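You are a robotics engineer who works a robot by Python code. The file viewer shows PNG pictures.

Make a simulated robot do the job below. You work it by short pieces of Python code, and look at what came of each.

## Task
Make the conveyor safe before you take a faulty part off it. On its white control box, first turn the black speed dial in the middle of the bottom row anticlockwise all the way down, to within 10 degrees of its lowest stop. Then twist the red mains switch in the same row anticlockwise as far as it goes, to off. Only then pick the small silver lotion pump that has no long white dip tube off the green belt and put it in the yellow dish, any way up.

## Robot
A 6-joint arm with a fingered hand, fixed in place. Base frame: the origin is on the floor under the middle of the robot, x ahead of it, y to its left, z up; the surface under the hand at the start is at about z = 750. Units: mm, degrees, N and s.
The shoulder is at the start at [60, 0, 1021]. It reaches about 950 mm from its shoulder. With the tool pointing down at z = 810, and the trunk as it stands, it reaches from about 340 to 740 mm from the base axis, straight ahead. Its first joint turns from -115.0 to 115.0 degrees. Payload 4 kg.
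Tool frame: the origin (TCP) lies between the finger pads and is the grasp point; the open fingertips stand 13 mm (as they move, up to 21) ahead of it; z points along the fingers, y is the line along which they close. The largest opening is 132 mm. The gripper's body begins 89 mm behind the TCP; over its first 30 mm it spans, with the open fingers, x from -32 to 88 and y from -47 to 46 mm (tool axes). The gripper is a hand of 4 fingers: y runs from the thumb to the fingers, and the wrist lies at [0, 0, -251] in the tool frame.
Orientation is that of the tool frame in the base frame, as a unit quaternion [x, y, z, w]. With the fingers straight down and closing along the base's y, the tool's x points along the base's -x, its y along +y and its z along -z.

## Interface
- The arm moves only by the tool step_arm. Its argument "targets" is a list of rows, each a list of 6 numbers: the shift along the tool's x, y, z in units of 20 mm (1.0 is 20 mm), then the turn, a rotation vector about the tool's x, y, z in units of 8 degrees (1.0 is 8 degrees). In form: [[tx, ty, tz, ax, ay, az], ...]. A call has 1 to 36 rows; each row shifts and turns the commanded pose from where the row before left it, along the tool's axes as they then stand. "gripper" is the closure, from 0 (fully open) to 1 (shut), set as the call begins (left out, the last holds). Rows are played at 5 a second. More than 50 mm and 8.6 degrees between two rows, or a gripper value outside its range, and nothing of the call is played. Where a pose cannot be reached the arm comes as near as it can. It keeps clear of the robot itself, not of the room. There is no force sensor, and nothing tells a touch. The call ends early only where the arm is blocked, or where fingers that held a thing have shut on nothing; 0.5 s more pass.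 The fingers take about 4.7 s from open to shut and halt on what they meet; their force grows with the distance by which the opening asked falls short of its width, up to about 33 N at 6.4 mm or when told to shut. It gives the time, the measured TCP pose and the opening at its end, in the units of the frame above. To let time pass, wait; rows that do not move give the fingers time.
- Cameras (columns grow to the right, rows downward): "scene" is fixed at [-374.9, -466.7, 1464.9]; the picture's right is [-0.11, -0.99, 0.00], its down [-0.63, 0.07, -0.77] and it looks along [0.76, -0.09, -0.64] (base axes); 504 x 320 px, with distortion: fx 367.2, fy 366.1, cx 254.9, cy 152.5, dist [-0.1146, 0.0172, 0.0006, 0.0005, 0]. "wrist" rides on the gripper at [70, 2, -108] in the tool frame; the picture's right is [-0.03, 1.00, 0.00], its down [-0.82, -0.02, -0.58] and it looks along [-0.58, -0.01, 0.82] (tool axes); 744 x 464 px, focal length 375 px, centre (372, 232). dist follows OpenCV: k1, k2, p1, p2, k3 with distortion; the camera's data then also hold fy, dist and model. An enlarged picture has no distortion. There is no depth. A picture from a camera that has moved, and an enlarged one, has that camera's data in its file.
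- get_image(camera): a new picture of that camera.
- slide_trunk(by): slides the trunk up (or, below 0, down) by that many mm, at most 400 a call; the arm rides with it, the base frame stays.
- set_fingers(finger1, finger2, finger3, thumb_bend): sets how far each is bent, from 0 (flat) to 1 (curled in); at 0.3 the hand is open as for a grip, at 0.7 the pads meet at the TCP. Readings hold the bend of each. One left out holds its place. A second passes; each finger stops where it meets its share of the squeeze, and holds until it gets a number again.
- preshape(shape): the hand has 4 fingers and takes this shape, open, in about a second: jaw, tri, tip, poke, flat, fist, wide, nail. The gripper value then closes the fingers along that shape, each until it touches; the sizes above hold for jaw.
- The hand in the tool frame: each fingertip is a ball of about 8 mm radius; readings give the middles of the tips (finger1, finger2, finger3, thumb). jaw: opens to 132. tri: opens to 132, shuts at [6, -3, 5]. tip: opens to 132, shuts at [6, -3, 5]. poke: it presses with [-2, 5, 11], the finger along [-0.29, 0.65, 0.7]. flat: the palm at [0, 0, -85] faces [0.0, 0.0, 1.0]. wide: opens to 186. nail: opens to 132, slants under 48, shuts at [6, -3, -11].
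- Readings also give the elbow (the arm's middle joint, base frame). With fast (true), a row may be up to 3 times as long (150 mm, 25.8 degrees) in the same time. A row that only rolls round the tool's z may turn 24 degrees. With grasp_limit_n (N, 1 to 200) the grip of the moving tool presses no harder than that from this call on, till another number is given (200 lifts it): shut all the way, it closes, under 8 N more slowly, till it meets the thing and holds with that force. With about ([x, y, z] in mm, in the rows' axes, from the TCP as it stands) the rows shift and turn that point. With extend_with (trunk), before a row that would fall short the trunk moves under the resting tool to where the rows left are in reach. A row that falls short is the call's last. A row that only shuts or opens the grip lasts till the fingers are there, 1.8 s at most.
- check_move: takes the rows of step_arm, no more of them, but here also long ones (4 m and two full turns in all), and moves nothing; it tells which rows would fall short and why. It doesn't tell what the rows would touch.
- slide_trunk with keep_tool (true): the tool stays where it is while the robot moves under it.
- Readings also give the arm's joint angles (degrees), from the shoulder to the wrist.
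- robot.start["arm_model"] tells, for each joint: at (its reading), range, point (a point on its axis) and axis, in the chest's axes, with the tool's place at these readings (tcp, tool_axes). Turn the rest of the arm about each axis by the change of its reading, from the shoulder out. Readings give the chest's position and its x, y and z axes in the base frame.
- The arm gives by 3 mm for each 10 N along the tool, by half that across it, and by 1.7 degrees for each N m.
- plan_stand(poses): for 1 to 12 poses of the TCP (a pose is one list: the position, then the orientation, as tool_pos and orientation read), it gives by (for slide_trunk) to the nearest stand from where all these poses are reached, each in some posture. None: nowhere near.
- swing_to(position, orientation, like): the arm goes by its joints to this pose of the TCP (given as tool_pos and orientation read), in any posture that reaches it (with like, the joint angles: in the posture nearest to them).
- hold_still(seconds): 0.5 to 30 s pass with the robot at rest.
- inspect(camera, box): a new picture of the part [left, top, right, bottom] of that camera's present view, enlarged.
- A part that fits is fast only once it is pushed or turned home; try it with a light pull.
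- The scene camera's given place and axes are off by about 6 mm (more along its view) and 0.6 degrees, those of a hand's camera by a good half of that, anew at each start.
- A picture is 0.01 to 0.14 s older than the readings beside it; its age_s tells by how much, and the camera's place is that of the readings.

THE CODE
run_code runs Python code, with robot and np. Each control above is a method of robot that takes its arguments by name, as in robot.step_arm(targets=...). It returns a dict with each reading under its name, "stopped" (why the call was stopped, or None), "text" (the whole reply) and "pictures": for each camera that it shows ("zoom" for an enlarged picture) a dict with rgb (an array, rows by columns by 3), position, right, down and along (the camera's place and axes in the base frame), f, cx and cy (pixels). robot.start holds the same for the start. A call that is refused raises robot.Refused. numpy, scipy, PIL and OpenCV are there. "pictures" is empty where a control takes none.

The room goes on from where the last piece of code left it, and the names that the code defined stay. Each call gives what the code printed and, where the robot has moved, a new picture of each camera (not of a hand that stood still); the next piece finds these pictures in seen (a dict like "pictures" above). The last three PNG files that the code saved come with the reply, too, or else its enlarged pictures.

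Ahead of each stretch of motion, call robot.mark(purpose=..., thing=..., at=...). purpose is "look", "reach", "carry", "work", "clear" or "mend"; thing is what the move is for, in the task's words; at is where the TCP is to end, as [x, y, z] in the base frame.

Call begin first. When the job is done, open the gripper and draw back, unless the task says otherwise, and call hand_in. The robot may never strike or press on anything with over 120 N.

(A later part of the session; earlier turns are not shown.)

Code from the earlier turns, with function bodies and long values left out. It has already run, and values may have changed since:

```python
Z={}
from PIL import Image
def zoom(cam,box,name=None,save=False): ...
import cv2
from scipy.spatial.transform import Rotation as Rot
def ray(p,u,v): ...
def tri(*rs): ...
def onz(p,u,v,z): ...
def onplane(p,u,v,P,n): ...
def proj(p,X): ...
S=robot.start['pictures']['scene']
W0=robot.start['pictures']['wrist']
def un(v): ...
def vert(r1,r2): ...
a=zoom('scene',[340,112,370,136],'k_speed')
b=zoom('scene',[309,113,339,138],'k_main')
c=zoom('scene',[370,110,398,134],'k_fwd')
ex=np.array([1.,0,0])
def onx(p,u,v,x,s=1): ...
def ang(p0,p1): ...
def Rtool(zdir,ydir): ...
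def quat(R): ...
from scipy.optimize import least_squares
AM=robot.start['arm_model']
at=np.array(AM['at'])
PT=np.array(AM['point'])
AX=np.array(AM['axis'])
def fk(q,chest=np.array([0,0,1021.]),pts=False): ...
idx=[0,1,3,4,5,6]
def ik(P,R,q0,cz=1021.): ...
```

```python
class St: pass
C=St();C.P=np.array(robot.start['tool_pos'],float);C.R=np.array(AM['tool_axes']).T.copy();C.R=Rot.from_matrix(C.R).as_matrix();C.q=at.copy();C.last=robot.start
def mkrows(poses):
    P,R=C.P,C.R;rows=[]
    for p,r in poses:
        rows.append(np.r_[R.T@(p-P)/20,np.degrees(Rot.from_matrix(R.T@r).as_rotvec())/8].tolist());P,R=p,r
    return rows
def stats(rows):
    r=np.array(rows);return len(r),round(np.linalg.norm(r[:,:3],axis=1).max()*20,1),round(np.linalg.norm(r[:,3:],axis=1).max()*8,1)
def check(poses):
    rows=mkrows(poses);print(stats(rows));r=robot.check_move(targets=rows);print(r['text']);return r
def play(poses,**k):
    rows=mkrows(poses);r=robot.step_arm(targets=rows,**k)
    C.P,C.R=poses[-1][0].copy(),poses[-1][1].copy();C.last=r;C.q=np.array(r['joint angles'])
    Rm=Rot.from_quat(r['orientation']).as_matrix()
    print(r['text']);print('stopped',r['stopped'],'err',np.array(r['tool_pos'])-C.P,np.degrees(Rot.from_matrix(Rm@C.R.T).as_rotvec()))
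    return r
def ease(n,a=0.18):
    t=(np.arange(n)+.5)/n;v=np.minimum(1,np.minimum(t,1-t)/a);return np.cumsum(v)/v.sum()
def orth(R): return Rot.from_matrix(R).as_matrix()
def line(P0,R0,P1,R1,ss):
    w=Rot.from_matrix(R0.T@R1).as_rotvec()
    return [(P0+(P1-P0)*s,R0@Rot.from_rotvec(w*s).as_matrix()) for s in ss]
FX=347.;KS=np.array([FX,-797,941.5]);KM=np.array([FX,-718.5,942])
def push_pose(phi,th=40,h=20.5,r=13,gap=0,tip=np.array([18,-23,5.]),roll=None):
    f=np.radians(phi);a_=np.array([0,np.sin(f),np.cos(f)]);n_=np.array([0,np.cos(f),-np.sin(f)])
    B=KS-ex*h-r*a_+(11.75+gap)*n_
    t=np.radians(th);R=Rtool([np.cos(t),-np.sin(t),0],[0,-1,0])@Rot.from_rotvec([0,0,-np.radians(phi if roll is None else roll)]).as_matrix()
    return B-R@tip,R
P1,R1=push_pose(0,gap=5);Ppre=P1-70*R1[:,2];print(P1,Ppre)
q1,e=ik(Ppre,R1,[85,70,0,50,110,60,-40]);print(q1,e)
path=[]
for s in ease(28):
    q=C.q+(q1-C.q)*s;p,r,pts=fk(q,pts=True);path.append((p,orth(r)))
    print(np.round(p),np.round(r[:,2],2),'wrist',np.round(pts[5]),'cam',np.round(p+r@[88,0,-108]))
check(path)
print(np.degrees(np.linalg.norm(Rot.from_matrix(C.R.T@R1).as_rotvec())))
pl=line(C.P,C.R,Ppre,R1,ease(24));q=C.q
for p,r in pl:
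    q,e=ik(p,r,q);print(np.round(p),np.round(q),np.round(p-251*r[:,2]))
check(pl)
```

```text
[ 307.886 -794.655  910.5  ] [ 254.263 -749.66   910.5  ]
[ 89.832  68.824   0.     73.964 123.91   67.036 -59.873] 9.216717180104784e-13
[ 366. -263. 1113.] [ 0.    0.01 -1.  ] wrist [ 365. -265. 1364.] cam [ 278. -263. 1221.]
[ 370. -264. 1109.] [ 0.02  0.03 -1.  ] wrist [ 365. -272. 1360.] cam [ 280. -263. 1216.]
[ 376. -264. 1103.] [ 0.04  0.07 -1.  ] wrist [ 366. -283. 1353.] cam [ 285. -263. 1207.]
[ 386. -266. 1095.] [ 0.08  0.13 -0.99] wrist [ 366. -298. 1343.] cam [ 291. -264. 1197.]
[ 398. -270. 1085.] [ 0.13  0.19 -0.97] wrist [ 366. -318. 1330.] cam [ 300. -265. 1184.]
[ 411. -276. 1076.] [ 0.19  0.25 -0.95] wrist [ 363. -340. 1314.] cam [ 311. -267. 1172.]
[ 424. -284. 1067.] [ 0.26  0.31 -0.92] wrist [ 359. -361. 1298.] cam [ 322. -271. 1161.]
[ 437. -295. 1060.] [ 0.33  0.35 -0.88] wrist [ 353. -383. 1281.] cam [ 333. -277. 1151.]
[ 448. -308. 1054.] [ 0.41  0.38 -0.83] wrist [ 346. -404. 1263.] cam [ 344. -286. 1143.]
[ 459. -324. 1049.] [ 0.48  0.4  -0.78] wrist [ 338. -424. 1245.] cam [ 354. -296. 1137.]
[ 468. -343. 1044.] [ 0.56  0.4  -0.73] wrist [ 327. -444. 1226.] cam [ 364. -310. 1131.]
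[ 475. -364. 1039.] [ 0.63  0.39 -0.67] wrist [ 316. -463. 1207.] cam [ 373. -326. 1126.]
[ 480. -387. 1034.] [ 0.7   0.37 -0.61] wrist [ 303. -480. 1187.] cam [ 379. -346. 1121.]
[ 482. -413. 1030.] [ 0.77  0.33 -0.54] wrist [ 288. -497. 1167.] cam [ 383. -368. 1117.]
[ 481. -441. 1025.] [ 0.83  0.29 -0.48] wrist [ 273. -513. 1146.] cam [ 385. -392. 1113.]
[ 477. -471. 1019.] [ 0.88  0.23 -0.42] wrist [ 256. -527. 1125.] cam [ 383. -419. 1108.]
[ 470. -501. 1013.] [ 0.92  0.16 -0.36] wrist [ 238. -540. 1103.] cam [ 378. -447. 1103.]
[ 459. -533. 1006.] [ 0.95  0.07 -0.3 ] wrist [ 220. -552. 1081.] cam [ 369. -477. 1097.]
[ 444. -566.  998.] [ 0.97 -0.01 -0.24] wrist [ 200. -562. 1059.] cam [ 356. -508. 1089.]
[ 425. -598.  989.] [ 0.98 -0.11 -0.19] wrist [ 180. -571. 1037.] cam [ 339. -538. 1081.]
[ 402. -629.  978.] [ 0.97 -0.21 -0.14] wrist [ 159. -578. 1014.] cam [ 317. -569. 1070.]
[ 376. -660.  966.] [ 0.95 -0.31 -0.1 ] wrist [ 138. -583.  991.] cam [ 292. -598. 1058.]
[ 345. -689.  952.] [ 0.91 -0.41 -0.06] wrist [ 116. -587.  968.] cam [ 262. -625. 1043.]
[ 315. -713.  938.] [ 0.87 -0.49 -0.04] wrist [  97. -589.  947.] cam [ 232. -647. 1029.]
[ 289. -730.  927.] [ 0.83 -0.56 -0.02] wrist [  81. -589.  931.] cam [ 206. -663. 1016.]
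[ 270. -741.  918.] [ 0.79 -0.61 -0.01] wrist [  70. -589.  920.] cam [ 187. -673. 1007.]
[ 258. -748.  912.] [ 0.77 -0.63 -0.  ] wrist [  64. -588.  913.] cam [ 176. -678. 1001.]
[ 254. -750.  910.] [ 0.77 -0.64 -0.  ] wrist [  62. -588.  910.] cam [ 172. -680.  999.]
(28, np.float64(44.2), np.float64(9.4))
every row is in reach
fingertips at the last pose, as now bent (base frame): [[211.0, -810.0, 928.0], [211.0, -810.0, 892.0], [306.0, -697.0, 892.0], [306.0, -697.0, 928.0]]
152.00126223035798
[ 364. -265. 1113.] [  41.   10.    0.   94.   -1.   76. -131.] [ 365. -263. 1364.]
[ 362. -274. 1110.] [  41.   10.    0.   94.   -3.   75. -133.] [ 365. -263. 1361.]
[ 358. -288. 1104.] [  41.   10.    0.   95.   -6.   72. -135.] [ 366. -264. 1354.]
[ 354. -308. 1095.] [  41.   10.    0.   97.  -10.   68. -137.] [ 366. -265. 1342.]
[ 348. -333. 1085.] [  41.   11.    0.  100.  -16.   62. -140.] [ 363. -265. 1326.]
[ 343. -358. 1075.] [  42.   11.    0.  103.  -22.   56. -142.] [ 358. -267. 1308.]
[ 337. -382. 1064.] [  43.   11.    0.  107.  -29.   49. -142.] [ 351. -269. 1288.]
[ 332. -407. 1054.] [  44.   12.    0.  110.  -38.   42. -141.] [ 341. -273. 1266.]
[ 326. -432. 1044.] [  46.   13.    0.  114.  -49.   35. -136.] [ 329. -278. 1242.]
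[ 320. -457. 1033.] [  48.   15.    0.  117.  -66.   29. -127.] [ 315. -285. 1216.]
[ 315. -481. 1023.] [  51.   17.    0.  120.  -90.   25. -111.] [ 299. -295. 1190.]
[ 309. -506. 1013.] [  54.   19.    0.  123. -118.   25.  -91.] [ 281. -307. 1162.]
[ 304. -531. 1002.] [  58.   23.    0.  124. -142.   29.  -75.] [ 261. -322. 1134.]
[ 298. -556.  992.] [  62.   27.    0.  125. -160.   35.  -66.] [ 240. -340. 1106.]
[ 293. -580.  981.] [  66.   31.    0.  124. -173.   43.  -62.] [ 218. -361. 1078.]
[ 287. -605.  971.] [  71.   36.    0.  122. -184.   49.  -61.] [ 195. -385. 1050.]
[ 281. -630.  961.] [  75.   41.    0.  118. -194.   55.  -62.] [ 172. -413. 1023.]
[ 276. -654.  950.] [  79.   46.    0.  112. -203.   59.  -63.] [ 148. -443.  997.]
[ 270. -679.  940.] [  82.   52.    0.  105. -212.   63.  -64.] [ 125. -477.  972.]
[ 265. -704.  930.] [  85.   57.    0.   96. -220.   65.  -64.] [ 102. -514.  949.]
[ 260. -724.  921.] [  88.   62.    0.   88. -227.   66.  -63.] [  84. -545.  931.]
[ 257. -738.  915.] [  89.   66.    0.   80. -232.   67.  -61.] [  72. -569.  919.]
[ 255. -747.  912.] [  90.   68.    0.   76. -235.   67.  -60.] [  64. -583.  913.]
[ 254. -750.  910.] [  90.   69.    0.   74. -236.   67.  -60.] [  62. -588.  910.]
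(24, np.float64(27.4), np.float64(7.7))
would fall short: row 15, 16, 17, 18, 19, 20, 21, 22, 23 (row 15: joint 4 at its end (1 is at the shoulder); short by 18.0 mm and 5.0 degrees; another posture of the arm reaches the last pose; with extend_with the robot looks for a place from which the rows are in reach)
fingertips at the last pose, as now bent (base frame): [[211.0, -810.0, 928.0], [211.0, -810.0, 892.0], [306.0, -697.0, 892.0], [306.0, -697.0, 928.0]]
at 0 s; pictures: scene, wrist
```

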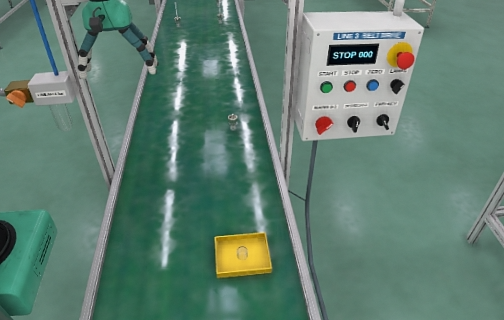

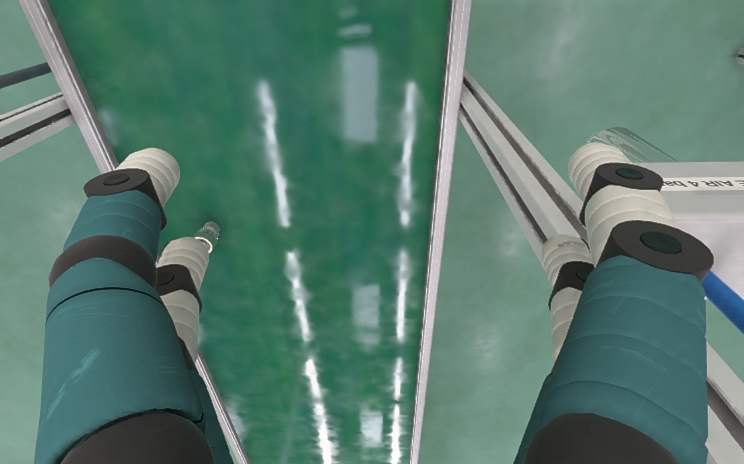

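```python
def hybrid(Pf,q0,q1,ss,cz=1021.,wf=lambda s:s,verbose=True):
    out=[];x=np.array(q0)[[0,1,3]];ch=np.array([0,0,cz])
    for s in ss:
        q=q0+(q1-q0)*wf(s);P=Pf(s)
        def f(x):
            q[[0,1,3]]=x;return fk(q,ch)[0]-P
        so=least_squares(f,x);x=so.x;q[[0,1,3]]=x;p,r,pts=fk(q,ch,True);out.append((P,orth(r)))
        if verbose: print(np.round(p),np.round(r[:,2],2),np.round(q),'wr',np.round(pts[5]),'el',np.round(pts[3]),round(np.linalg.norm(so.fun),1))
    return out
def bez(*Ps):
    from math import comb
    n=len(Ps)-1
    return lambda s: sum(comb(n,i)*s**i*(1-s)**(n-i)*np.array(p,float) for i,p in enumerate(Ps))
path=hybrid(bez(C.P,[300,-560,1010],Ppre),C.q,q1,ease(28))
path[-1]=(Ppre,R1)
check(path)
```

```text
[ 364. -265. 1114.] [ 0.01  0.01 -1.  ] [  41.   10.    0.   94.    1.   77. -131.] wr [ 362. -267. 1365.] el [ 137.  -68. 1399.] 0.0
[ 362. -273. 1111.] [ 0.02  0.03 -1.  ] [  43.   10.    0.   93.    2.   76. -130.] wr [ 356. -280. 1362.] el [ 138.  -74. 1398.] 0.0
[ 359. -285. 1106.] [ 0.05  0.06 -1.  ] [  46.   12.    0.   93.    5.   76. -128.] wr [ 346. -301. 1357.] el [ 139.  -84. 1395.] 0.0
[ 355. -303. 1100.] [ 0.1   0.1  -0.99] [  51.   13.    0.   92.    9.   76. -126.] wr [ 330. -329. 1349.] el [ 140.  -98. 1392.] 0.0
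[ 351. -326. 1092.] [ 0.17  0.15 -0.97] [  56.   16.    0.   91.   13.   76. -123.] wr [ 308. -363. 1337.] el [ 140. -117. 1386.] 0.0
[ 345. -350. 1083.] [ 0.25  0.19 -0.95] [  61.   18.    0.   90.   19.   75. -120.] wr [ 282. -397. 1322.] el [ 137. -138. 1379.] 0.0
[ 340. -374. 1074.] [ 0.34  0.21 -0.92] [  65.   21.    0.   89.   24.   75. -117.] wr [ 255. -427. 1304.] el [ 133. -159. 1371.] 0.0
[ 335. -398. 1065.] [ 0.42  0.22 -0.88] [  70.   24.    0.   88.   30.   74. -114.] wr [ 228. -454. 1286.] el [ 126. -180. 1363.] 0.0
[ 329. -422. 1056.] [ 0.51  0.22 -0.83] [  73.   27.    0.   87.   35.   74. -111.] wr [ 202. -477. 1265.] el [ 119. -199. 1353.] 0.0
[ 324. -445. 1047.] [ 0.59  0.21 -0.78] [  77.   29.    0.   87.   40.   73. -108.] wr [ 176. -497. 1243.] el [ 111. -218. 1342.] 0.0
[ 319. -468. 1038.] [ 0.66  0.18 -0.73] [  80.   32.    0.   86.   46.   73. -105.] wr [ 153. -513. 1220.] el [ 103. -236. 1331.] 0.0
[ 314. -490. 1029.] [ 0.73  0.15 -0.67] [  82.   35.    0.   86.   51.   73. -102.] wr [ 131. -527. 1197.] el [  94. -253. 1318.] 0.0
[ 309. -512. 1020.] [ 0.79  0.11 -0.61] [ 85.  38.   0.  85.  57.  72. -98.] wr [ 111. -538. 1173.] el [  86. -268. 1305.] 0.0
[ 305. -533. 1011.] [ 0.84  0.06 -0.54] [ 86.  41.   0.  85.  62.  72. -95.] wr [  94. -548. 1148.] el [  78. -282. 1292.] 0.0
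[ 300. -554. 1002.] [ 0.88  0.   -0.48] [ 88.  43.   0.  84.  67.  71. -92.] wr [  80. -555. 1124.] el [  71. -295. 1278.] 0.0
[ 295. -575.  994.] [ 0.9  -0.06 -0.42] [ 89.  46.   0.  84.  73.  71. -89.] wr [  68. -560. 1100.] el [  64. -307. 1265.] 0.0
[ 291. -595.  985.] [ 0.92 -0.12 -0.37] [ 90.  49.   0.  83.  78.  71. -86.] wr [  59. -565. 1077.] el [  59. -317. 1251.] 0.0
[ 286. -615.  976.] [ 0.93 -0.18 -0.31] [ 91.  51.   0.  83.  84.  70. -83.] wr [  52. -568. 1054.] el [  55. -327. 1236.] 0.0
[ 282. -634.  967.] [ 0.93 -0.25 -0.26] [ 91.  54.   0.  82.  89.  70. -80.] wr [  47. -571. 1033.] el [  52. -336. 1222.] 0.0
[ 277. -653.  958.] [ 0.92 -0.32 -0.21] [ 92.  56.   0.  82.  94.  69. -77.] wr [  45. -574. 1012.] el [  51. -344. 1208.] 0.0
[ 273. -672.  950.] [ 0.91 -0.38 -0.17] [ 92.  58.   0.  81. 100.  69. -74.] wr [  44. -576.  992.] el [  50. -351. 1194.] 0.0
[ 269. -690.  941.] [ 0.89 -0.44 -0.13] [ 91.  61.   0.  80. 105.  68. -71.] wr [  46. -578.  973.] el [  51. -358. 1180.] 0.0
[ 264. -707.  932.] [ 0.86 -0.5  -0.09] [ 91.  63.   0.  78. 111.  68. -68.] wr [  49. -581.  954.] el [  53. -364. 1165.] 0.0
[ 261. -723.  924.] [ 0.83 -0.56 -0.06] [ 91.  65.   0.  77. 115.  68. -65.] wr [  52. -583.  938.] el [  55. -369. 1152.] 0.0
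[ 258. -735.  918.] [ 0.8  -0.6  -0.03] [ 90.  67.   0.  76. 119.  67. -63.] wr [  56. -585.  926.] el [  57. -373. 1141.] 0.0
[ 256. -743.  914.] [ 0.78 -0.62 -0.01] [ 90.  68.   0.  75. 122.  67. -61.] wr [  59. -587.  917.] el [  59. -375. 1133.] 0.0
[ 255. -748.  911.] [ 0.77 -0.64 -0.  ] [ 90.  69.   0.  74. 123.  67. -60.] wr [  61. -588.  912.] el [  61. -377. 1129.] 0.0
[ 254. -750.  910.] [ 0.77 -0.64 -0.  ] [ 90.  69.   0.  74. 124.  67. -60.] wr [  62. -588.  910.] el [  61. -377. 1127.] 0.0
(28, np.float64(26.8), np.float64(11.2))
every row is in reach
fingertips at the last pose, as now bent (base frame): [[211.0, -810.0, 928.0], [211.0, -810.0, 892.0], [306.0, -697.0, 892.0], [306.0, -697.0, 928.0]]
at 0 s; pictures: scene, wrist
```

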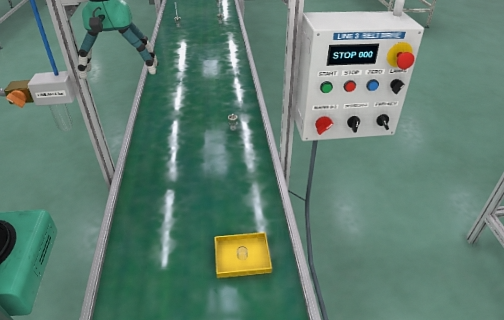

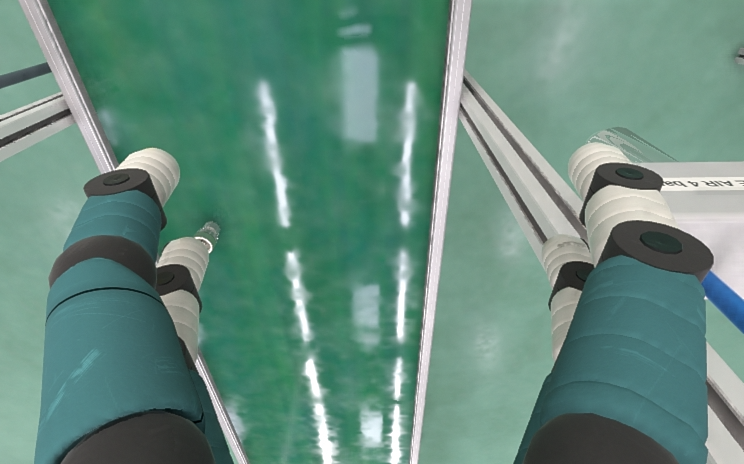

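```python
from scipy.spatial.transform import Slerp
def resample(dense,vmax=35,wmax=8.2,a=0.15,nmin=3,ease_fn=None):
    dense=[(C.P,C.R)]+list(dense)
    P=np.array([p for p,r in dense]);Rr=Rot.from_matrix(np.array([r for p,r in dense]))
    dp=np.linalg.norm(np.diff(P,axis=0),axis=1);da=np.degrees((Rr[:-1].inv()*Rr[1:]).magnitude())
    m=np.r_[0,np.cumsum(np.maximum(np.maximum(dp/vmax,da/wmax),1e-7))]
    n=max(nmin,int(np.ceil(m[-1])))
    ef=ease_fn or (lambda n:ease(n,a))
    while np.diff(np.r_[0,ef(n)]).max()*m[-1]>1.0: n+=1
    ss=np.minimum(ef(n)*m[-1],m[-1]);sl=Slerp(m,Rr)
    return [(np.array([np.interp(s,m,P[:,k]) for k in range(3)]),sl(s).as_matrix()) for s in ss]
D=np.linspace(0,1,81)[1:]
dense=hybrid(bez(C.P,[300,-560,1010],Ppre),C.q,q1,D,verbose=False);dense[-1]=(Ppre,R1)
path=resample(dense,a=0.1)
r=check(path)
if 'every row is in reach' in r['text'] and len(path)<=36:
    robot.mark(purpose='reach',thing='black speed dial',at=P1.tolist())
    play(path,gripper=1-30/132)
```

```text
(29, np.float64(22.3), np.float64(8.2))
every row is in reach
fingertips at the last pose, as now bent (base frame): [[211.0, -810.0, 928.0], [211.0, -810.0, 892.0], [306.0, -697.0, 892.0], [306.0, -697.0, 928.0]]
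t: 6.3
tool_pos: [254.7, -750.0, 909.5]
orientation: [0.664, -0.242, 0.664, 0.242]
gripper_width: 30.2
shape: jaw
bend: [0.61, 0.61, 0.61, 0.61]
fingertips: [[18.5, 23.0, 4.1], [-17.6, 23.1, 4.9], [-17.4, -23.5, 5.0], [18.5, -23.4, 5.5]]
joint angles: [89.8, 68.9, 0.0, 73.8, 123.9, 67.0, -59.7]
elbow: [63.6, -374.5, 1128.3]
joints allow a turn about the tool's z of: [230.0, -110.0]
trunk travel left (down, up): [-728.0, 262.0]
chest position: [-0.8, -0.7, 1020.7]
chest axes: [[1.0, 0.0, 0.0], [0.0, 1.0, 0.0001], [0.0, -0.0001, 1.0]]
stopped None err [ 0.437 -0.34  -1.   ] [ 0.     0.    -0.049]
at 6 s; pictures: scene, wrist
```

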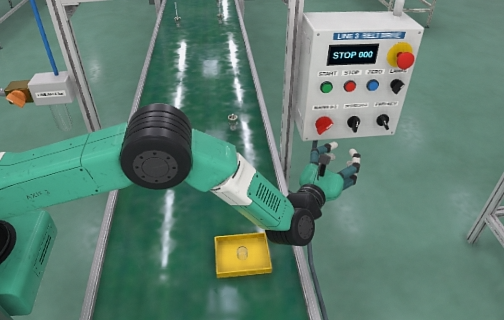

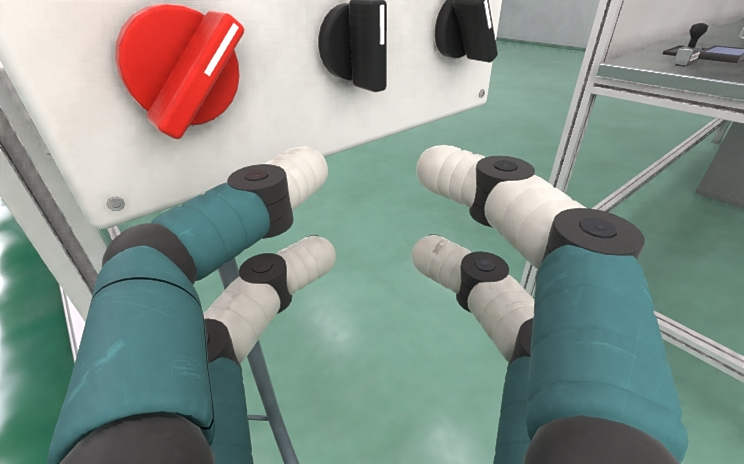

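```python
W1=seen['wrist'];S1=seen['scene'];L1=C.last;PR1=(C.P.copy(),C.R.copy())
w1=zoom('wrist',[90,0,450,225],'w1');w2=zoom('wrist',[300,0,520,137],'w2');s1=zoom('scene',[290,110,400,210],'s1')
Image.fromarray(np.vstack([w1['rgb'],w2['rgb']])).resize((1488,1856),Image.LANCZOS).save('a.png')
Image.fromarray(s1['rgb']).resize((1512,957),Image.LANCZOS).save('b.png')
im=cv2.resize(W1['rgb'],None,fx=2,fy=2,interpolation=cv2.INTER_CUBIC)
for t in ([18,23,5],[-18,23,5],[-18,-23,5],[18,-23,5]):
    X=C.P+C.R@np.array(t,float);uv=proj(W1,X);rr=8*W1['f']/((X-W1['position'])@W1['along'])
    cv2.circle(im,tuple(int(round(2*k)) for k in uv),int(2*rr),(255,0,255),1);print(uv*2,proj(s1,X)*3)
Image.fromarray(im).save('c.png')
print({k:v for k,v in W1.items() if k!='rgb'})
```

```text
[881.745 313.706] [849.654 401.878]
[866.793 492.277] [824.364 512.121]
[622.679 497.557] [654.919 446.604]
[595.615 321.034] [675.111 337.12 ]
{'position': array([ 170.7, -682.7,  978.8]), 'right': array([-0.642, -0.766, -0.028]), 'down': array([-0.428,  0.388, -0.816]), 'along': array([ 0.636, -0.512, -0.577]), 'f': 375.1, 'cx': 372.0, 'cy': 232.0, 'age_s': 0.028}
at 6 s; pictures: a.png, b.png, c.png
```

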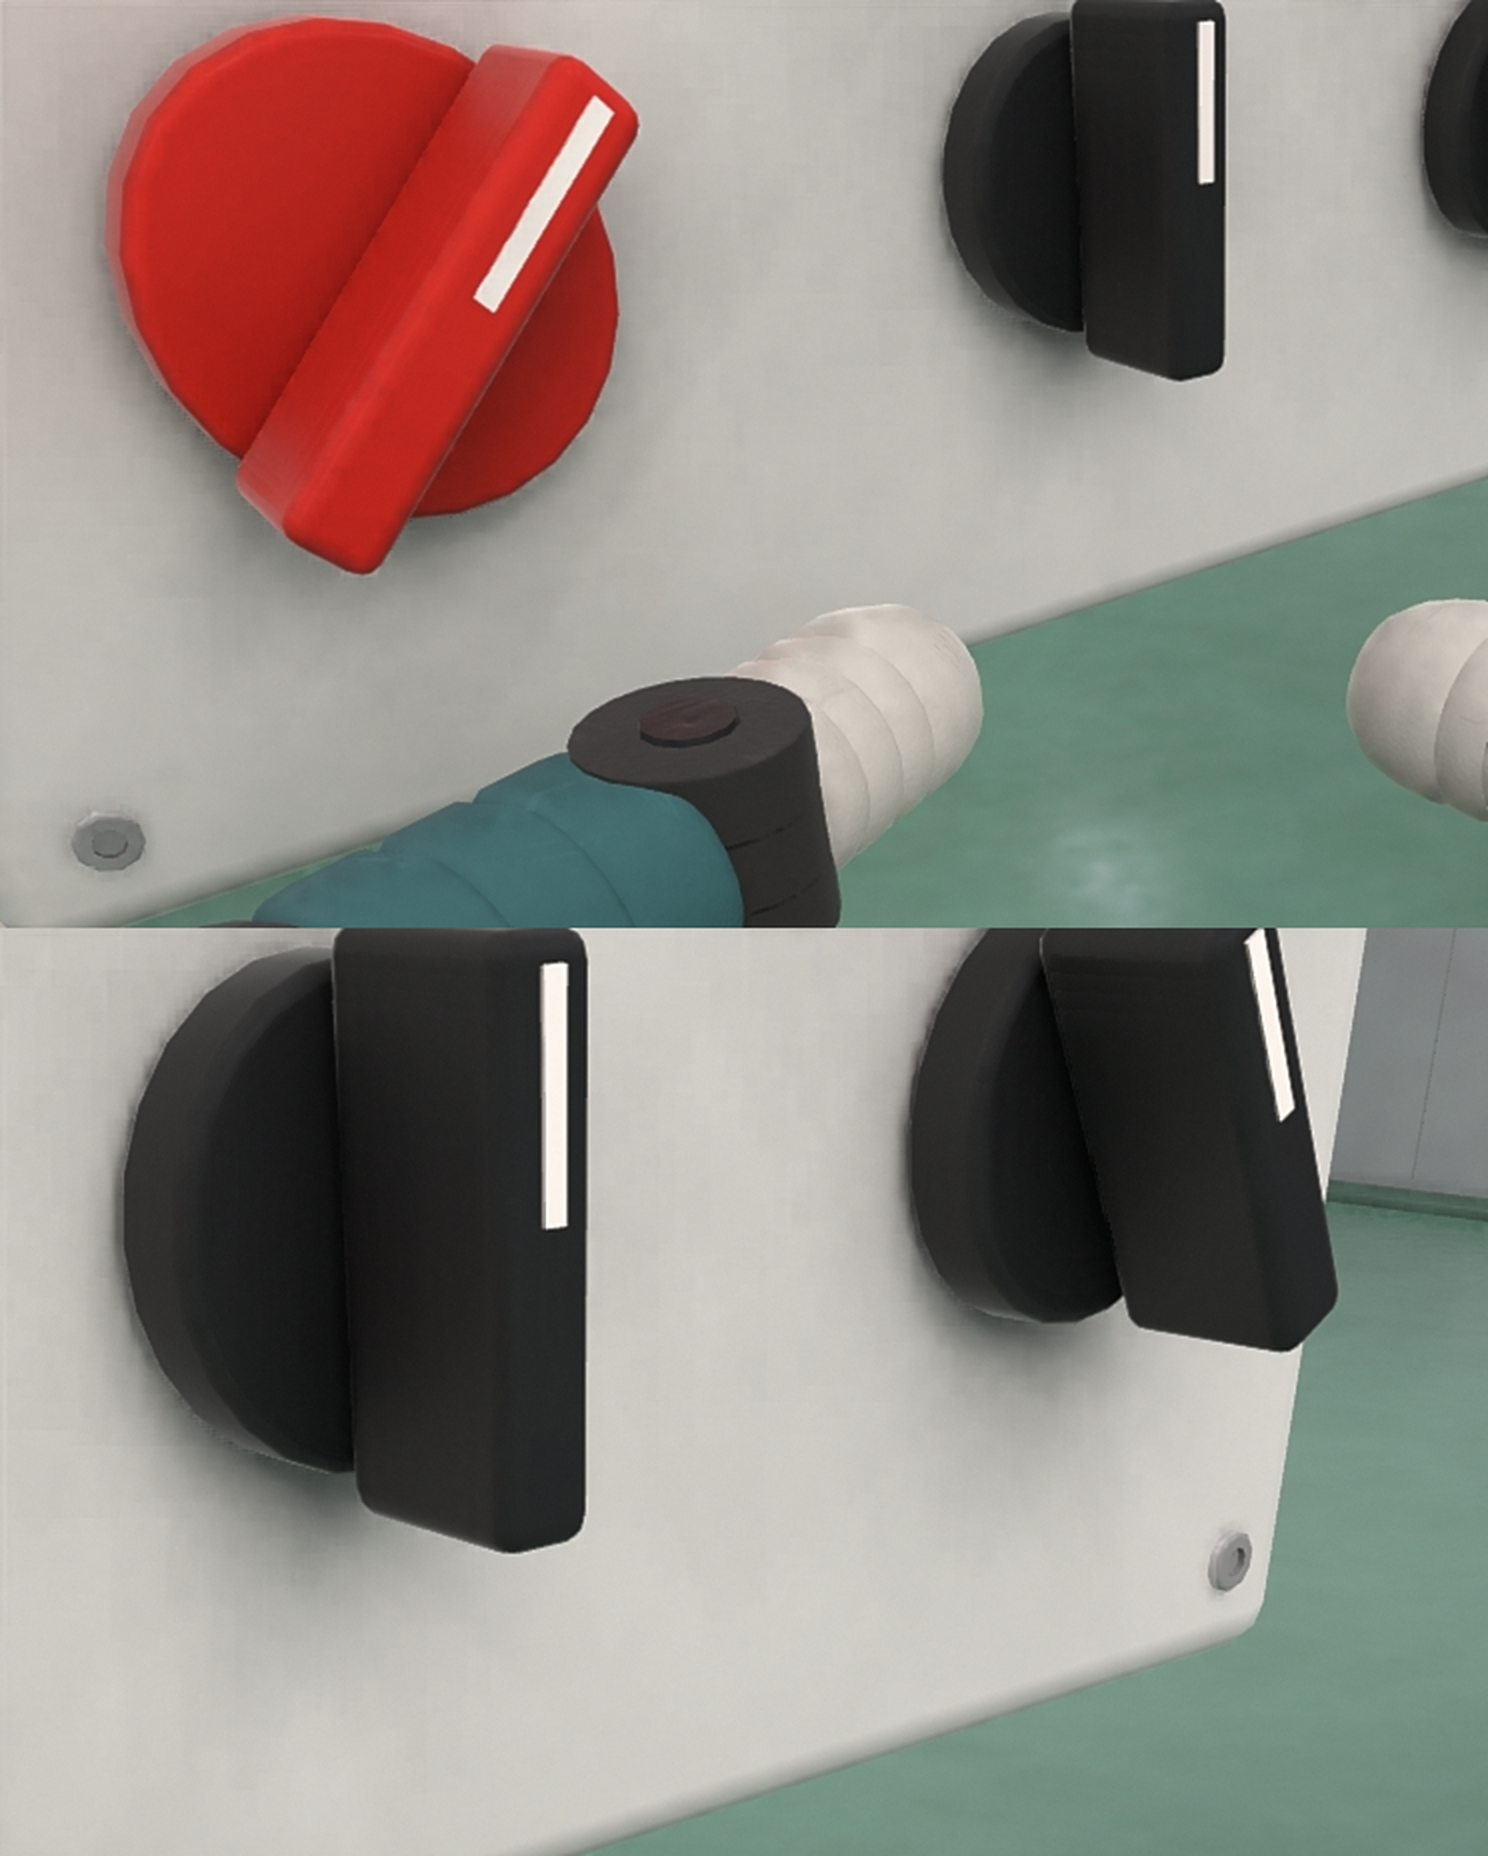

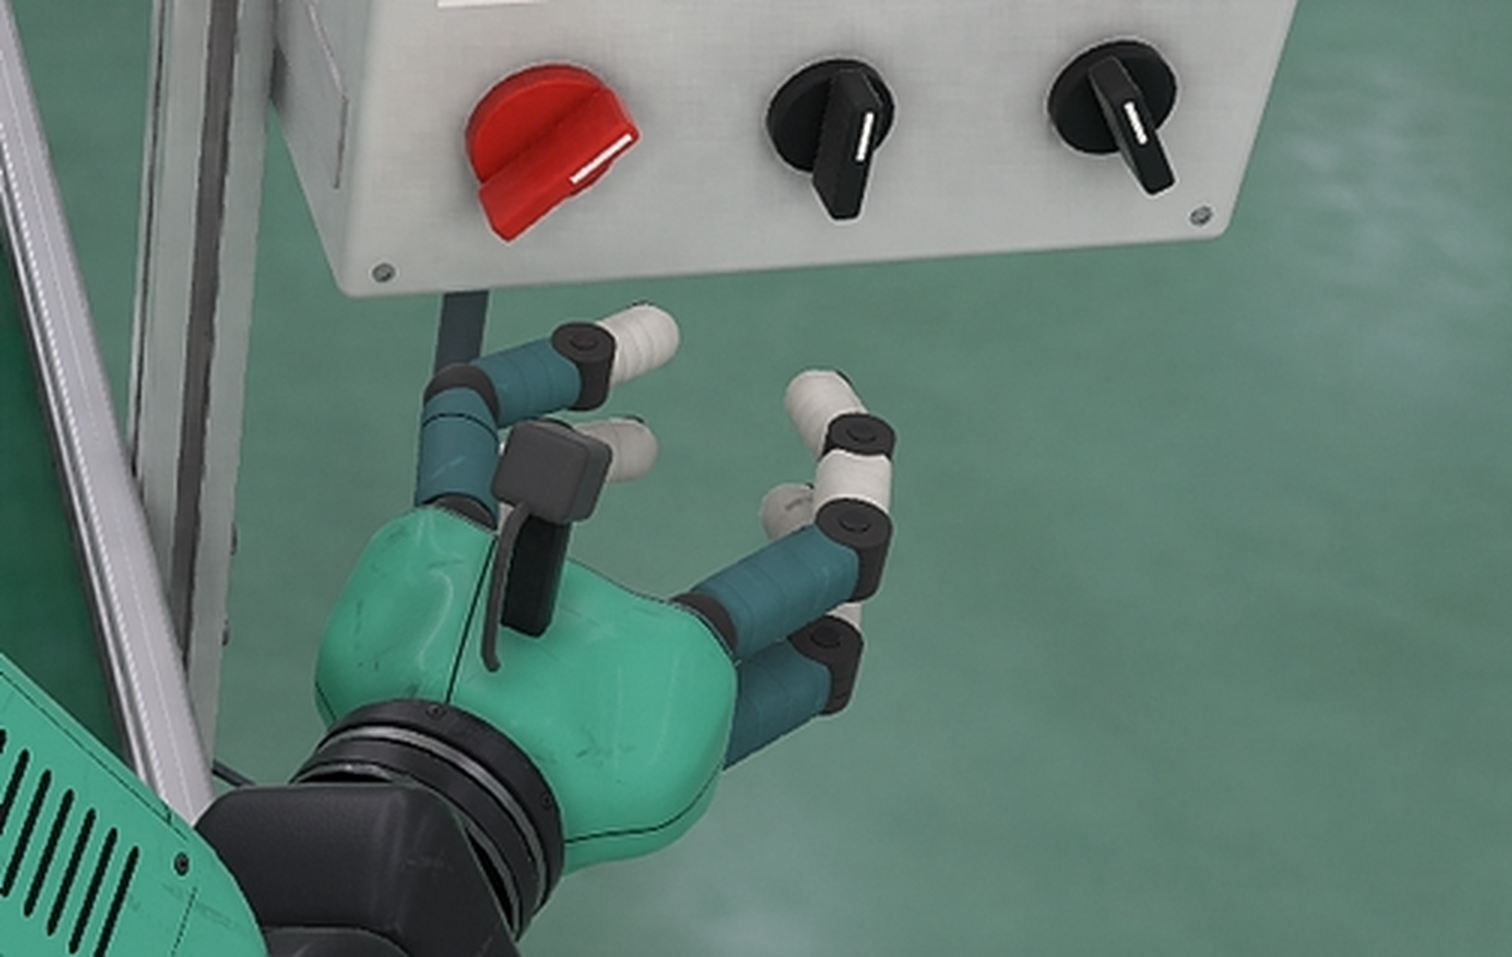

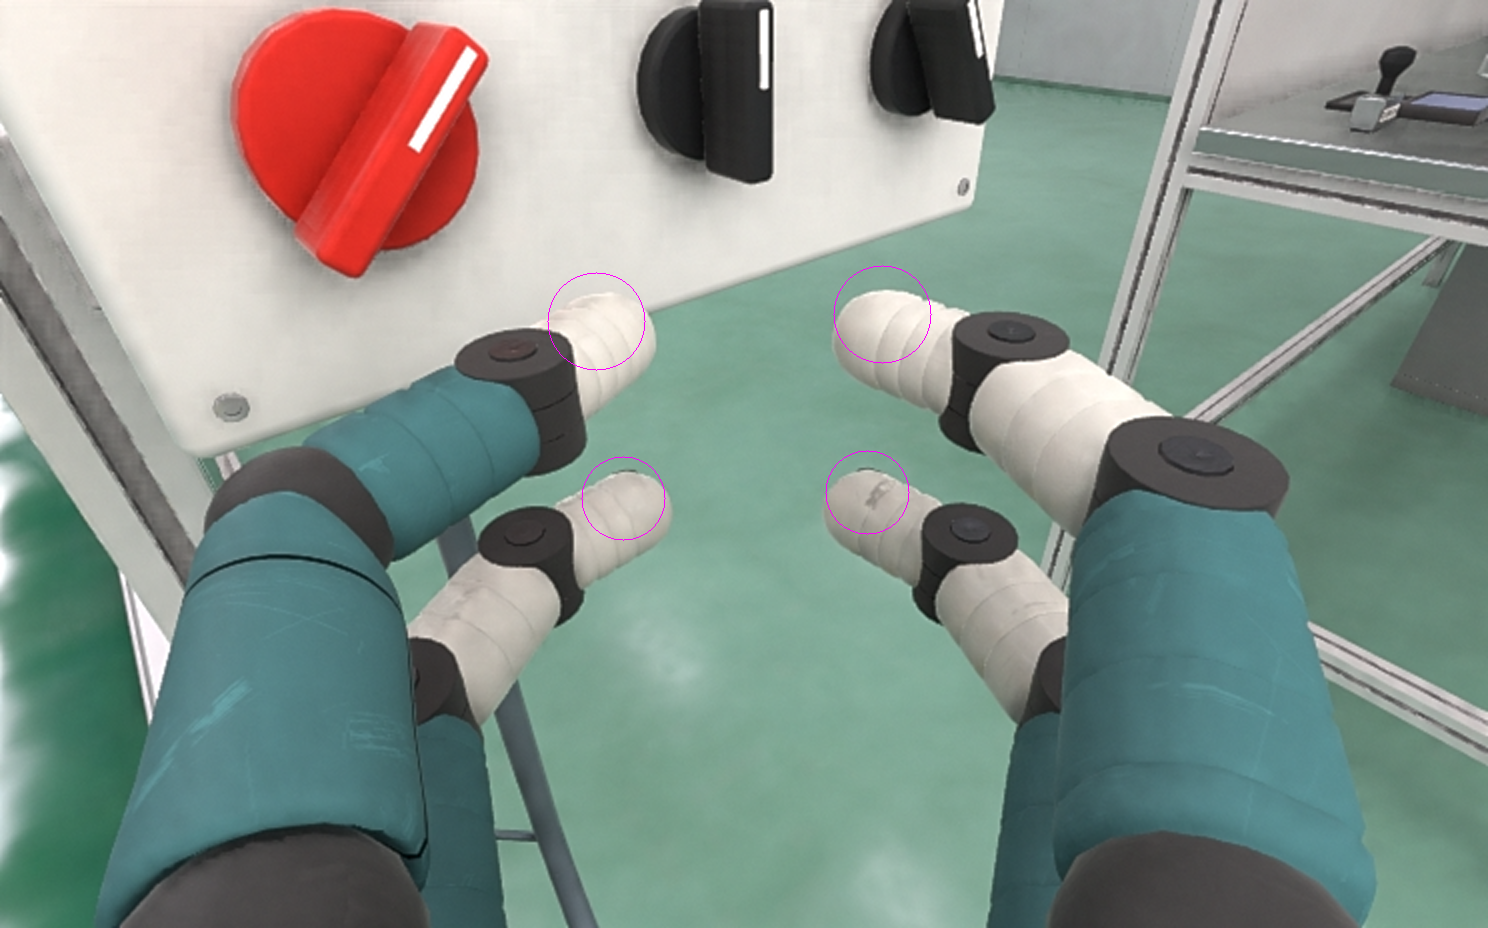

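```python
w3=zoom('wrist',[220,125,540,325],'w3');s2=zoom('scene',[316,140,372,175],'s2')
Image.fromarray(w3['rgb']).resize((1488,928),Image.LANCZOS).save('a.png')
Image.fromarray(s2['rgb']).resize((1512,957),Image.LANCZOS).save('b.png')
def camtool(W,P,R): return R.T@(W['position']-P),R.T@np.column_stack([W['right'],W['down'],W['along']])
print(camtool(W1,np.array(L1['tool_pos']),C.R));print(camtool(W0,np.array(robot.start['tool_pos']),np.diag([-1.,1,-1])))
print(w1['position'],w2['position'],w3['position'],fk(C.q,np.array([-.8,-.7,1020.7]))[0],C.P)
```

```text
(array([  69.3  ,    2.439, -107.607]), array([[-0.028, -0.816, -0.577],
       [ 1.   , -0.022, -0.017],
       [ 0.001, -0.577,  0.817]]))
(array([  69.6,    0.5, -106.8]), array([[-0.025, -0.818, -0.575],
       [ 1.   , -0.021, -0.014],
       [-0.001, -0.575,  0.818]]))
[ 170.7 -682.7  978.8] [ 170.7 -682.7  978.8] [ 170.7 -682.7  978.8] [ 253.855 -750.76   910.121] [ 254.263 -749.66   910.5  ]
at 6 s; pictures: a.png, b.png
```

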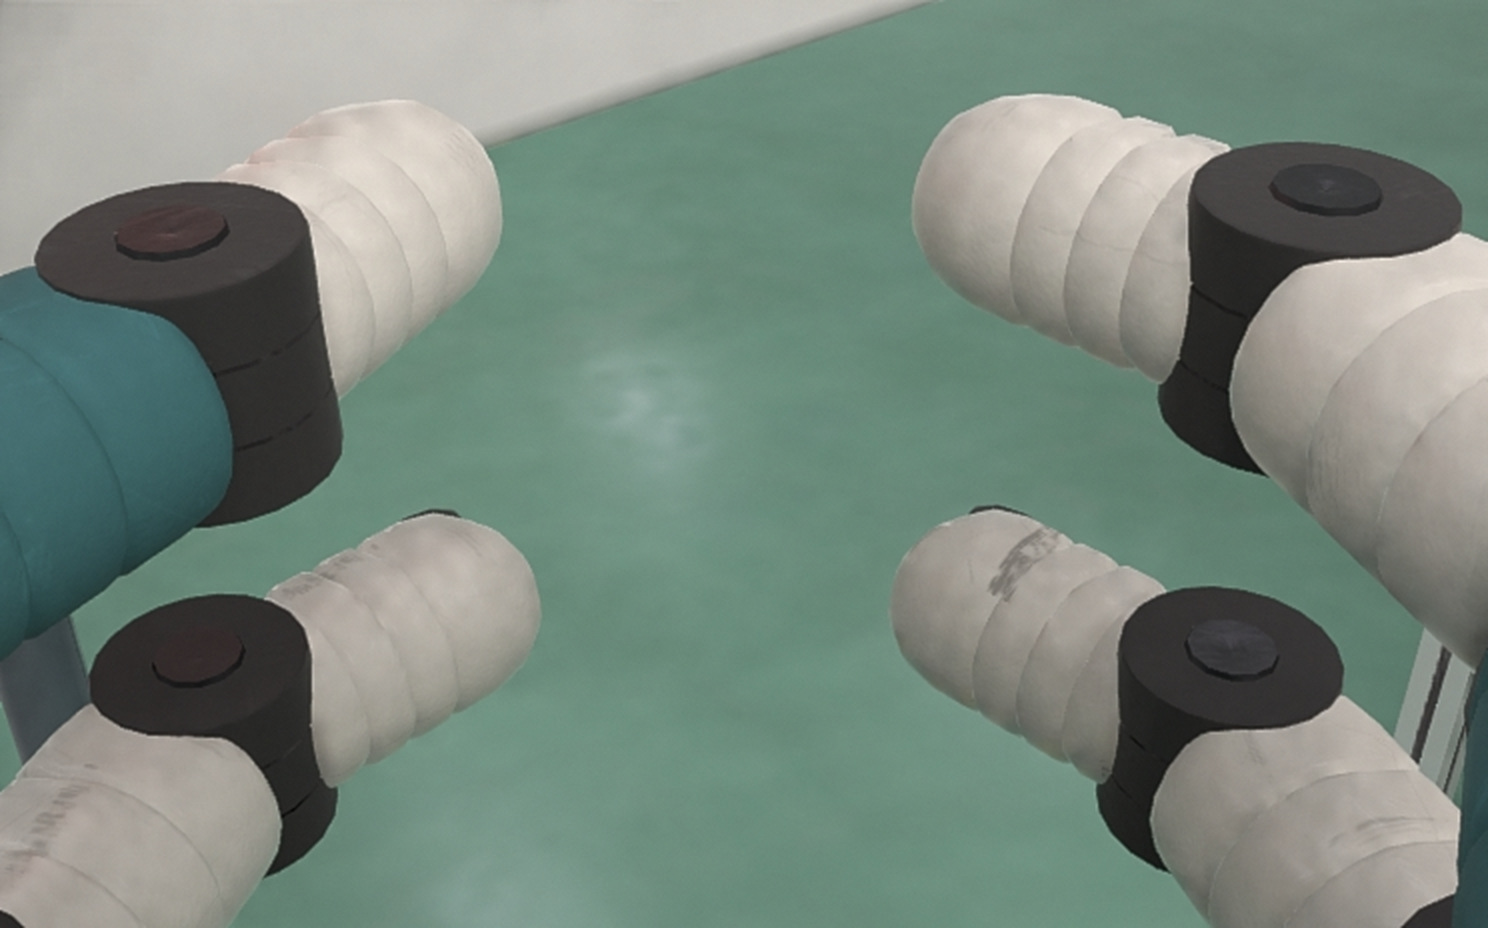

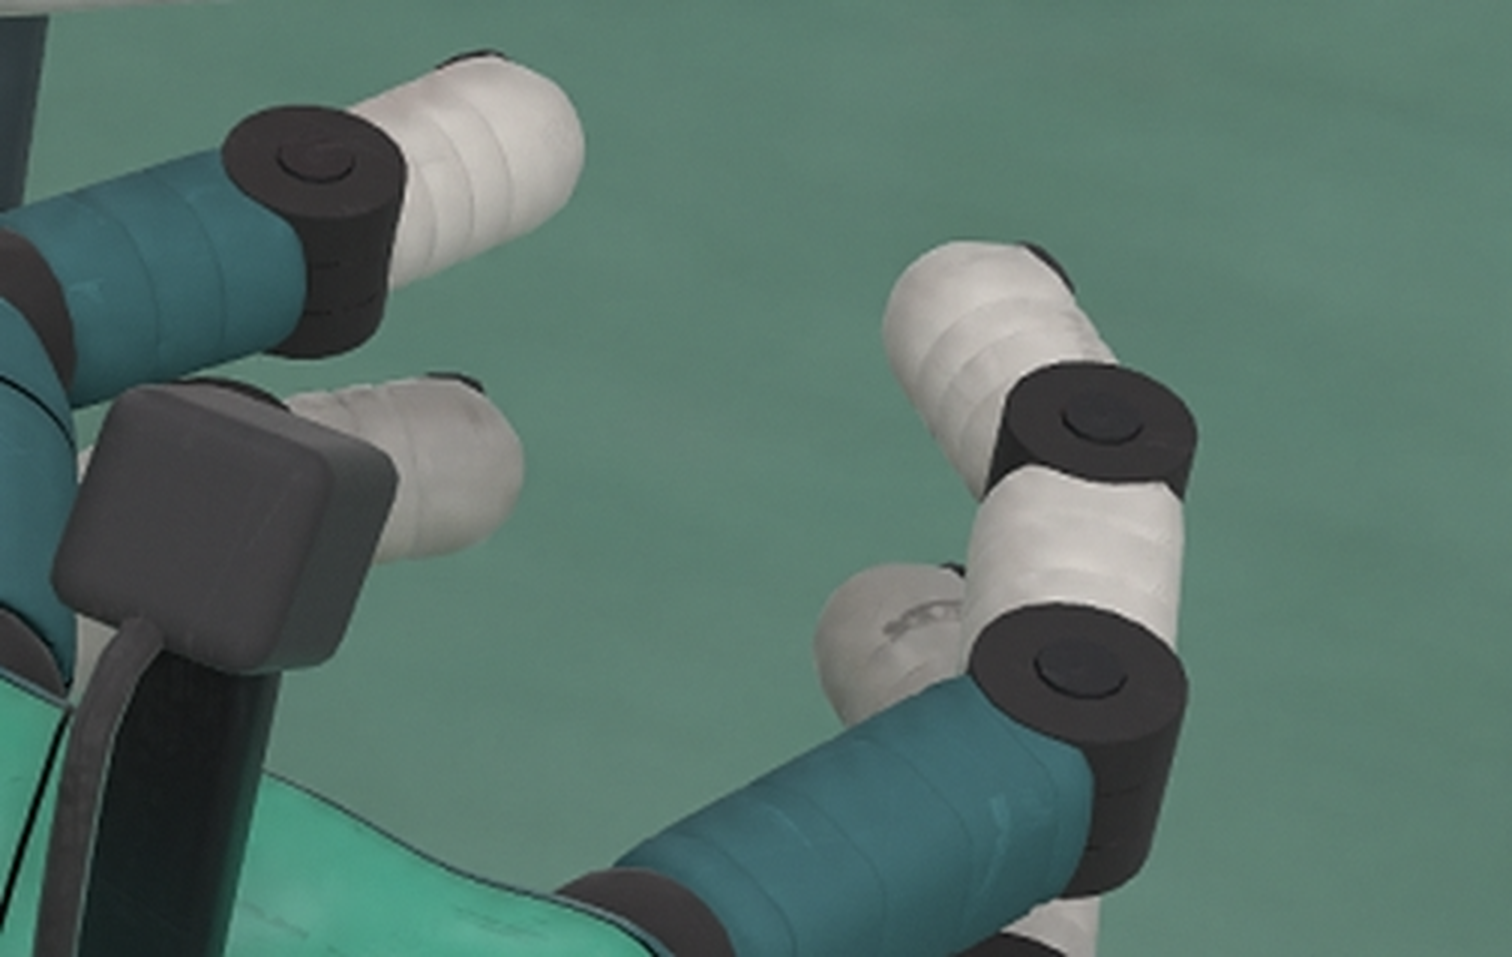

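```python
def px(u,v,s): return ((u+.5)/s-.5,(v+.5)/s-.5)
CT=np.array([69.6,1.5,-107.3])
def fixw(p,P,R):
    p=dict(p);p['position']=P+R@CT;return p
Pa=(PR1[0]+np.array(L1['tool_pos'])+(W1['position']-PR1[1]@CT))/3;Ra=PR1[1]
w1,w2,w3,W1f=[fixw(p,Pa,Ra) for p in (w1,w2,w3,W1)]
def corr(p,x):
    B=np.column_stack([p['right'],p['down'],p['along']]);q=dict(p)
    q['position']=p['position']+B@x[:3];B2=B@Rot.from_rotvec(np.radians(x[3:6])).as_matrix()
    q['right'],q['down'],q['along']=B2.T;return q
ks,km,kf=Z['k_speed'],Z['k_main'],Z['k_fwd']
OBS=[ # name,cam,pic,uv,sigma mm
('th','w',w3,px(388,214,2),.4),('f1','w',w3,px(1026,209,2),.4),('f3','w',w3,px(445,610,2),.4),('f2','w',w3,px(987,607,2),.4),
('th','s',s2,px(494,147,3),.5),('f1','s',s2,px(975,332,3),.5),('f3','s',s2,px(436,466,3),.5),('f2','s',s2,px(904,652,3),.5),
('thD','w',w3,px(171,228,2),.3),('thD','s',s2,px(316,158,3),.3),('f1D','w',w3,px(1326,186,2),.3),('f1D','s',s2,px(1102,417,3),.3),
('f1P','w',W1f,px(1196,453,2),.3),('f1P','s',s2,px(1081,670,3),.3),('f3D','w',w3,px(198,656,2),.2),('f2D','w',w3,px(1232,647,2),.2),
('s0','w',w2,px(554,300,2),.2),('s0','s',ks,px(823,581,3),.2),('s1','w',w2,px(554,36,2),.2),('s1','s',ks,px(865,384,3),.2),
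('m0','w',w1,px(484,305,2),.2),('m0','s',km,px(853,598,3),.2),('m1','w',w1,px(605,104,2),.2),('m1','s',km,px(1081,415,3),.2),
('r0','w',w2,px(1287,186,2),.3),('r0','s',kf,px(832,588,3),.3),
('BL','w',w1,px(109,842,2),.3),('BL','s',s1,px(384,273,3),.4),('BR','w',w2,px(1233,633,2),.4),('BR','s',kf,px(1075,900,3),.4),
('TL','s',Z['boxtop'],px(278,226,2),.5),('TR','s',Z['boxtop'],px(867,201,2),.5),
('pt','s',Z['pump'],(236,122),1.),('pt','w',Z['wp'],(312,355),1.5)]
TIPS={'f1':[18,23.1,5],'f2':[-18,23.1,5],'f3':[-18,-23.1,5],'th':[18,-23.1,5]}
def bundle(OBS,extra=None,tipfree=1.0):
    names=sorted({o[0] for o in OBS})
    X0=[]
    for n in names:
        rs=[ray(o[2],*o[3]) for o in OBS if o[0]==n]
        X0.append(tri(*rs)[0] if len(rs)>1 else rs[0][0]+rs[0][1]*(120 if n[0]=='f' else 850))
    def f(x):
        X=dict(zip(names,x[15:].reshape(-1,3)));r=[x[:3]/3.5,x[3:6]/.35,x[6:9]/[6,6,10],x[9:12]/.6,x[12:15]/[.3,.3,tipfree]]
        for n,c,p,uv,s in OBS:
            o,d=ray(corr(p,x[:6] if c=='w' else x[6:12]),*uv);r.append(np.cross(X[n]-o,d)/s)
        T={n:Ra.T@(X[n]-Pa) for n in X}
        for n,t in TIPS.items(): r.append((T[n]-t-x[12:15])/.3)
        r+=[(T['f1D']-T['f2D']-[36,0,0])/.2,(T['f2D']-T['f3D']*[1,-1,1])/.3]
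        r+=[(X['BL']-X['BR'])[[0,2]]/.7,(X['TL']-X['BL'])[:2]/.5,(X['TR']-X['BR'])[:2]/.5,(X['TL']-X['TR'])[2:]/.5,(X['s0']-X['s1'])[:1]/.2,(X['m0']-X['m1'])[:1]/.2,(X['s0']-X['r0'])[:1]/.3]
        if extra: r+=extra(X)
        return np.concatenate(r)
    s=least_squares(f,np.r_[np.zeros(15),np.ravel(X0)]);x=s.x
    print('cost',s.cost,len(s.fun)-len(x),'w',x[:6],'s',x[6:12],'tip',x[12:15])
    return x[:6],x[6:12],dict(zip(names,x[15:].reshape(-1,3)))
for tf in (5,0.5):
    XW,XS,X=bundle(OBS,tipfree=tf)
    for n in X: print(n,X[n],Ra.T@(X[n]-Pa) if n[0] in 'ft' else '')
```

```text
cost 9.523740265082004 73 w [ 0.822 -1.217 -4.483  0.198 -0.234 -0.612] s [4.605 3.101 4.609 0.165 0.244 0.077] tip [-0.034 -0.046 -1.091]
BL [ 326.912 -682.577  911.377] 
BR [ 326.632 -907.278  911.147] 
TL [ 326.936 -682.592 1177.752] 
TR [ 326.704 -907.116 1177.681] 
f1 [ 242.54  -770.093  927.724] [17.991 22.888  3.887]
f1D [ 220.636 -771.67   936.341] [ 26.607  38.176 -11.879]
f1P [ 189.355 -759.335  936.951] [ 27.217  48.834 -43.77 ]
f2 [ 242.486 -769.978  891.547] [-18.186  22.835   3.773]
f2D [ 220.632 -771.541  900.198] [ -9.536  38.08  -11.964]
f3 [ 272.016 -735.001  891.632] [-18.101 -22.941   3.911]
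f3D [ 269.563 -713.191  900.166] [ -9.568 -38.071 -11.987]
m0 [ 300.937 -720.689  956.451] 
m1 [ 300.95  -733.509  969.184] 
pt [ 611.566 -515.086  796.045] 
r0 [ 301.145 -869.581  956.506] 
s0 [ 301.166 -795.006  956.728] 
s1 [ 301.188 -795.034  970.95 ] 
th [ 272.177 -735.041  927.86 ] [ 18.127 -23.013   4.06 ]
thD [ 260.943 -715.024  937.621] [ 27.888 -31.126 -17.412]
cost 9.70487685574428 73 w [ 0.889 -1.842 -3.804  0.167 -0.265 -0.642] s [5.549 2.216 4.424 0.134 0.205 0.055] tip [-0.05  -0.056 -0.084]
BL [ 327.743 -683.092  911.313] 
BR [ 327.503 -907.915  911.1  ] 
TL [ 327.764 -683.118 1177.956] 
TR [ 327.58  -907.745 1177.886] 
f1 [ 243.315 -770.741  927.716] [17.983 22.886  4.897]
f1D [ 221.353 -772.305  936.377] [ 26.644  38.201 -10.921]
f1P [ 190.063 -760.008  937.002] [ 27.269  48.894 -42.795]
f2 [ 243.252 -770.621  891.524] [-18.21   22.835   4.773]
f2D [ 221.343 -772.17   900.224] [ -9.51   38.105 -11.015]
f3 [ 272.789 -735.622  891.599] [-18.134 -22.962   4.902]
f3D [ 270.292 -713.768  900.169] [ -9.564 -38.097 -11.058]
m0 [ 301.708 -721.251  956.472] 
m1 [ 301.723 -734.078  969.217] 
pt [ 611.351 -515.093  796.351] 
r0 [ 301.997 -870.229  956.508] 
s0 [ 302.007 -795.63   956.727] 
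s1 [ 302.027 -795.657  970.964] 
th [ 272.961 -735.667  927.843] [ 18.11  -23.038   5.063]
thD [ 261.65  -715.6    937.662] [ 27.929 -31.139 -16.501]
at 6 s; pictures: none, as the robot has not moved
```

```python
XW,XS,X=bundle(OBS,tipfree=0.7)
cw=lambda p:corr(p,XW);cs=lambda p:corr(p,XS)
TX=X['s0'][0]
for nm,p,ends,wid,base in [('speed',ks,[(760,830),(855,358)],[(750,590),(868,590)],(770,200)),('main',km,[(560,815),(1095,385)],[(800,570),(860,635)],(1020,250))]:
    E=[onx(cs(p),*e,TX+.8,3) for e in ends];print(nm,np.linalg.norm(E[0]-E[1]),(E[0]+E[1])/2,tri((E[1],ex),ray(cs(p),*px(*base,3)))[0])
for nm,uv in (('thumb mcp',(462,398)),('thumb base',(455,530)),('f1 base',(695,630))):
    print(nm,Ra.T@(onplane(cs(s1),*px(*uv,3),Pa+18*Ra[:,0],Ra[:,0])-Pa))
FX=328.;KS=np.array([FX,X['s0'][1],955.0]);KM=np.array([FX,-719.7,955.0]);KF=np.array([FX,-871,955.])
def knobpts(K,phi,L,Rb,w=4,h0=8,h1=26):
    f=np.radians(phi);a_=np.array([0,np.sin(f),np.cos(f)]);n_=np.array([0,np.cos(f),-np.sin(f)])
    loops=[[K-ex*h+sa*L*a_+sn*w*n_ for sa,sn in((1,1),(1,-1),(-1,-1),(-1,1))] for h in(h0,h1)]
    loops+=[[K-ex*h+Rb*np.array([0,np.cos(t),np.sin(t)]) for t in np.linspace(0,2*np.pi,40)] for h in(0,h0)]
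    return loops
def overlay(p,loops,s=2):
    im=cv2.resize(p['rgb'],None,fx=s,fy=s,interpolation=cv2.INTER_CUBIC)
    for l in loops: cv2.polylines(im,[np.round((np.array([proj(p,x) for x in l])+.5)*s-.5).astype(np.int32)],True,(0,255,255),1)
    return im
lo=knobpts(KS,0,18,16.5)+knobpts(KM,-45,22,20.5)
Image.fromarray(overlay(cw(w1),lo)).save('a.png');Image.fromarray(overlay(cs(Z['row']),lo,3)).save('b.png')
```

```text
cost 9.692187640910806 73 w [ 0.885 -1.798 -3.852  0.169 -0.263 -0.64 ] s [5.483 2.278 4.436 0.136 0.208 0.056] tip [-0.049 -0.055 -0.154]
speed 35.05009304494616 [ 302.748 -795.262  954.884] [ 319.342 -795.146  972.51 ]
main 42.948449298381675 [ 302.748 -719.817  955.446] [ 317.938 -734.717  970.579]
thumb mcp [ 18.    -50.91  -41.515]
thumb base [ 18.    -30.651 -86.356]
f1 base [ 18.     29.764 -87.159]
at 6 s; pictures: a.png, b.png
```

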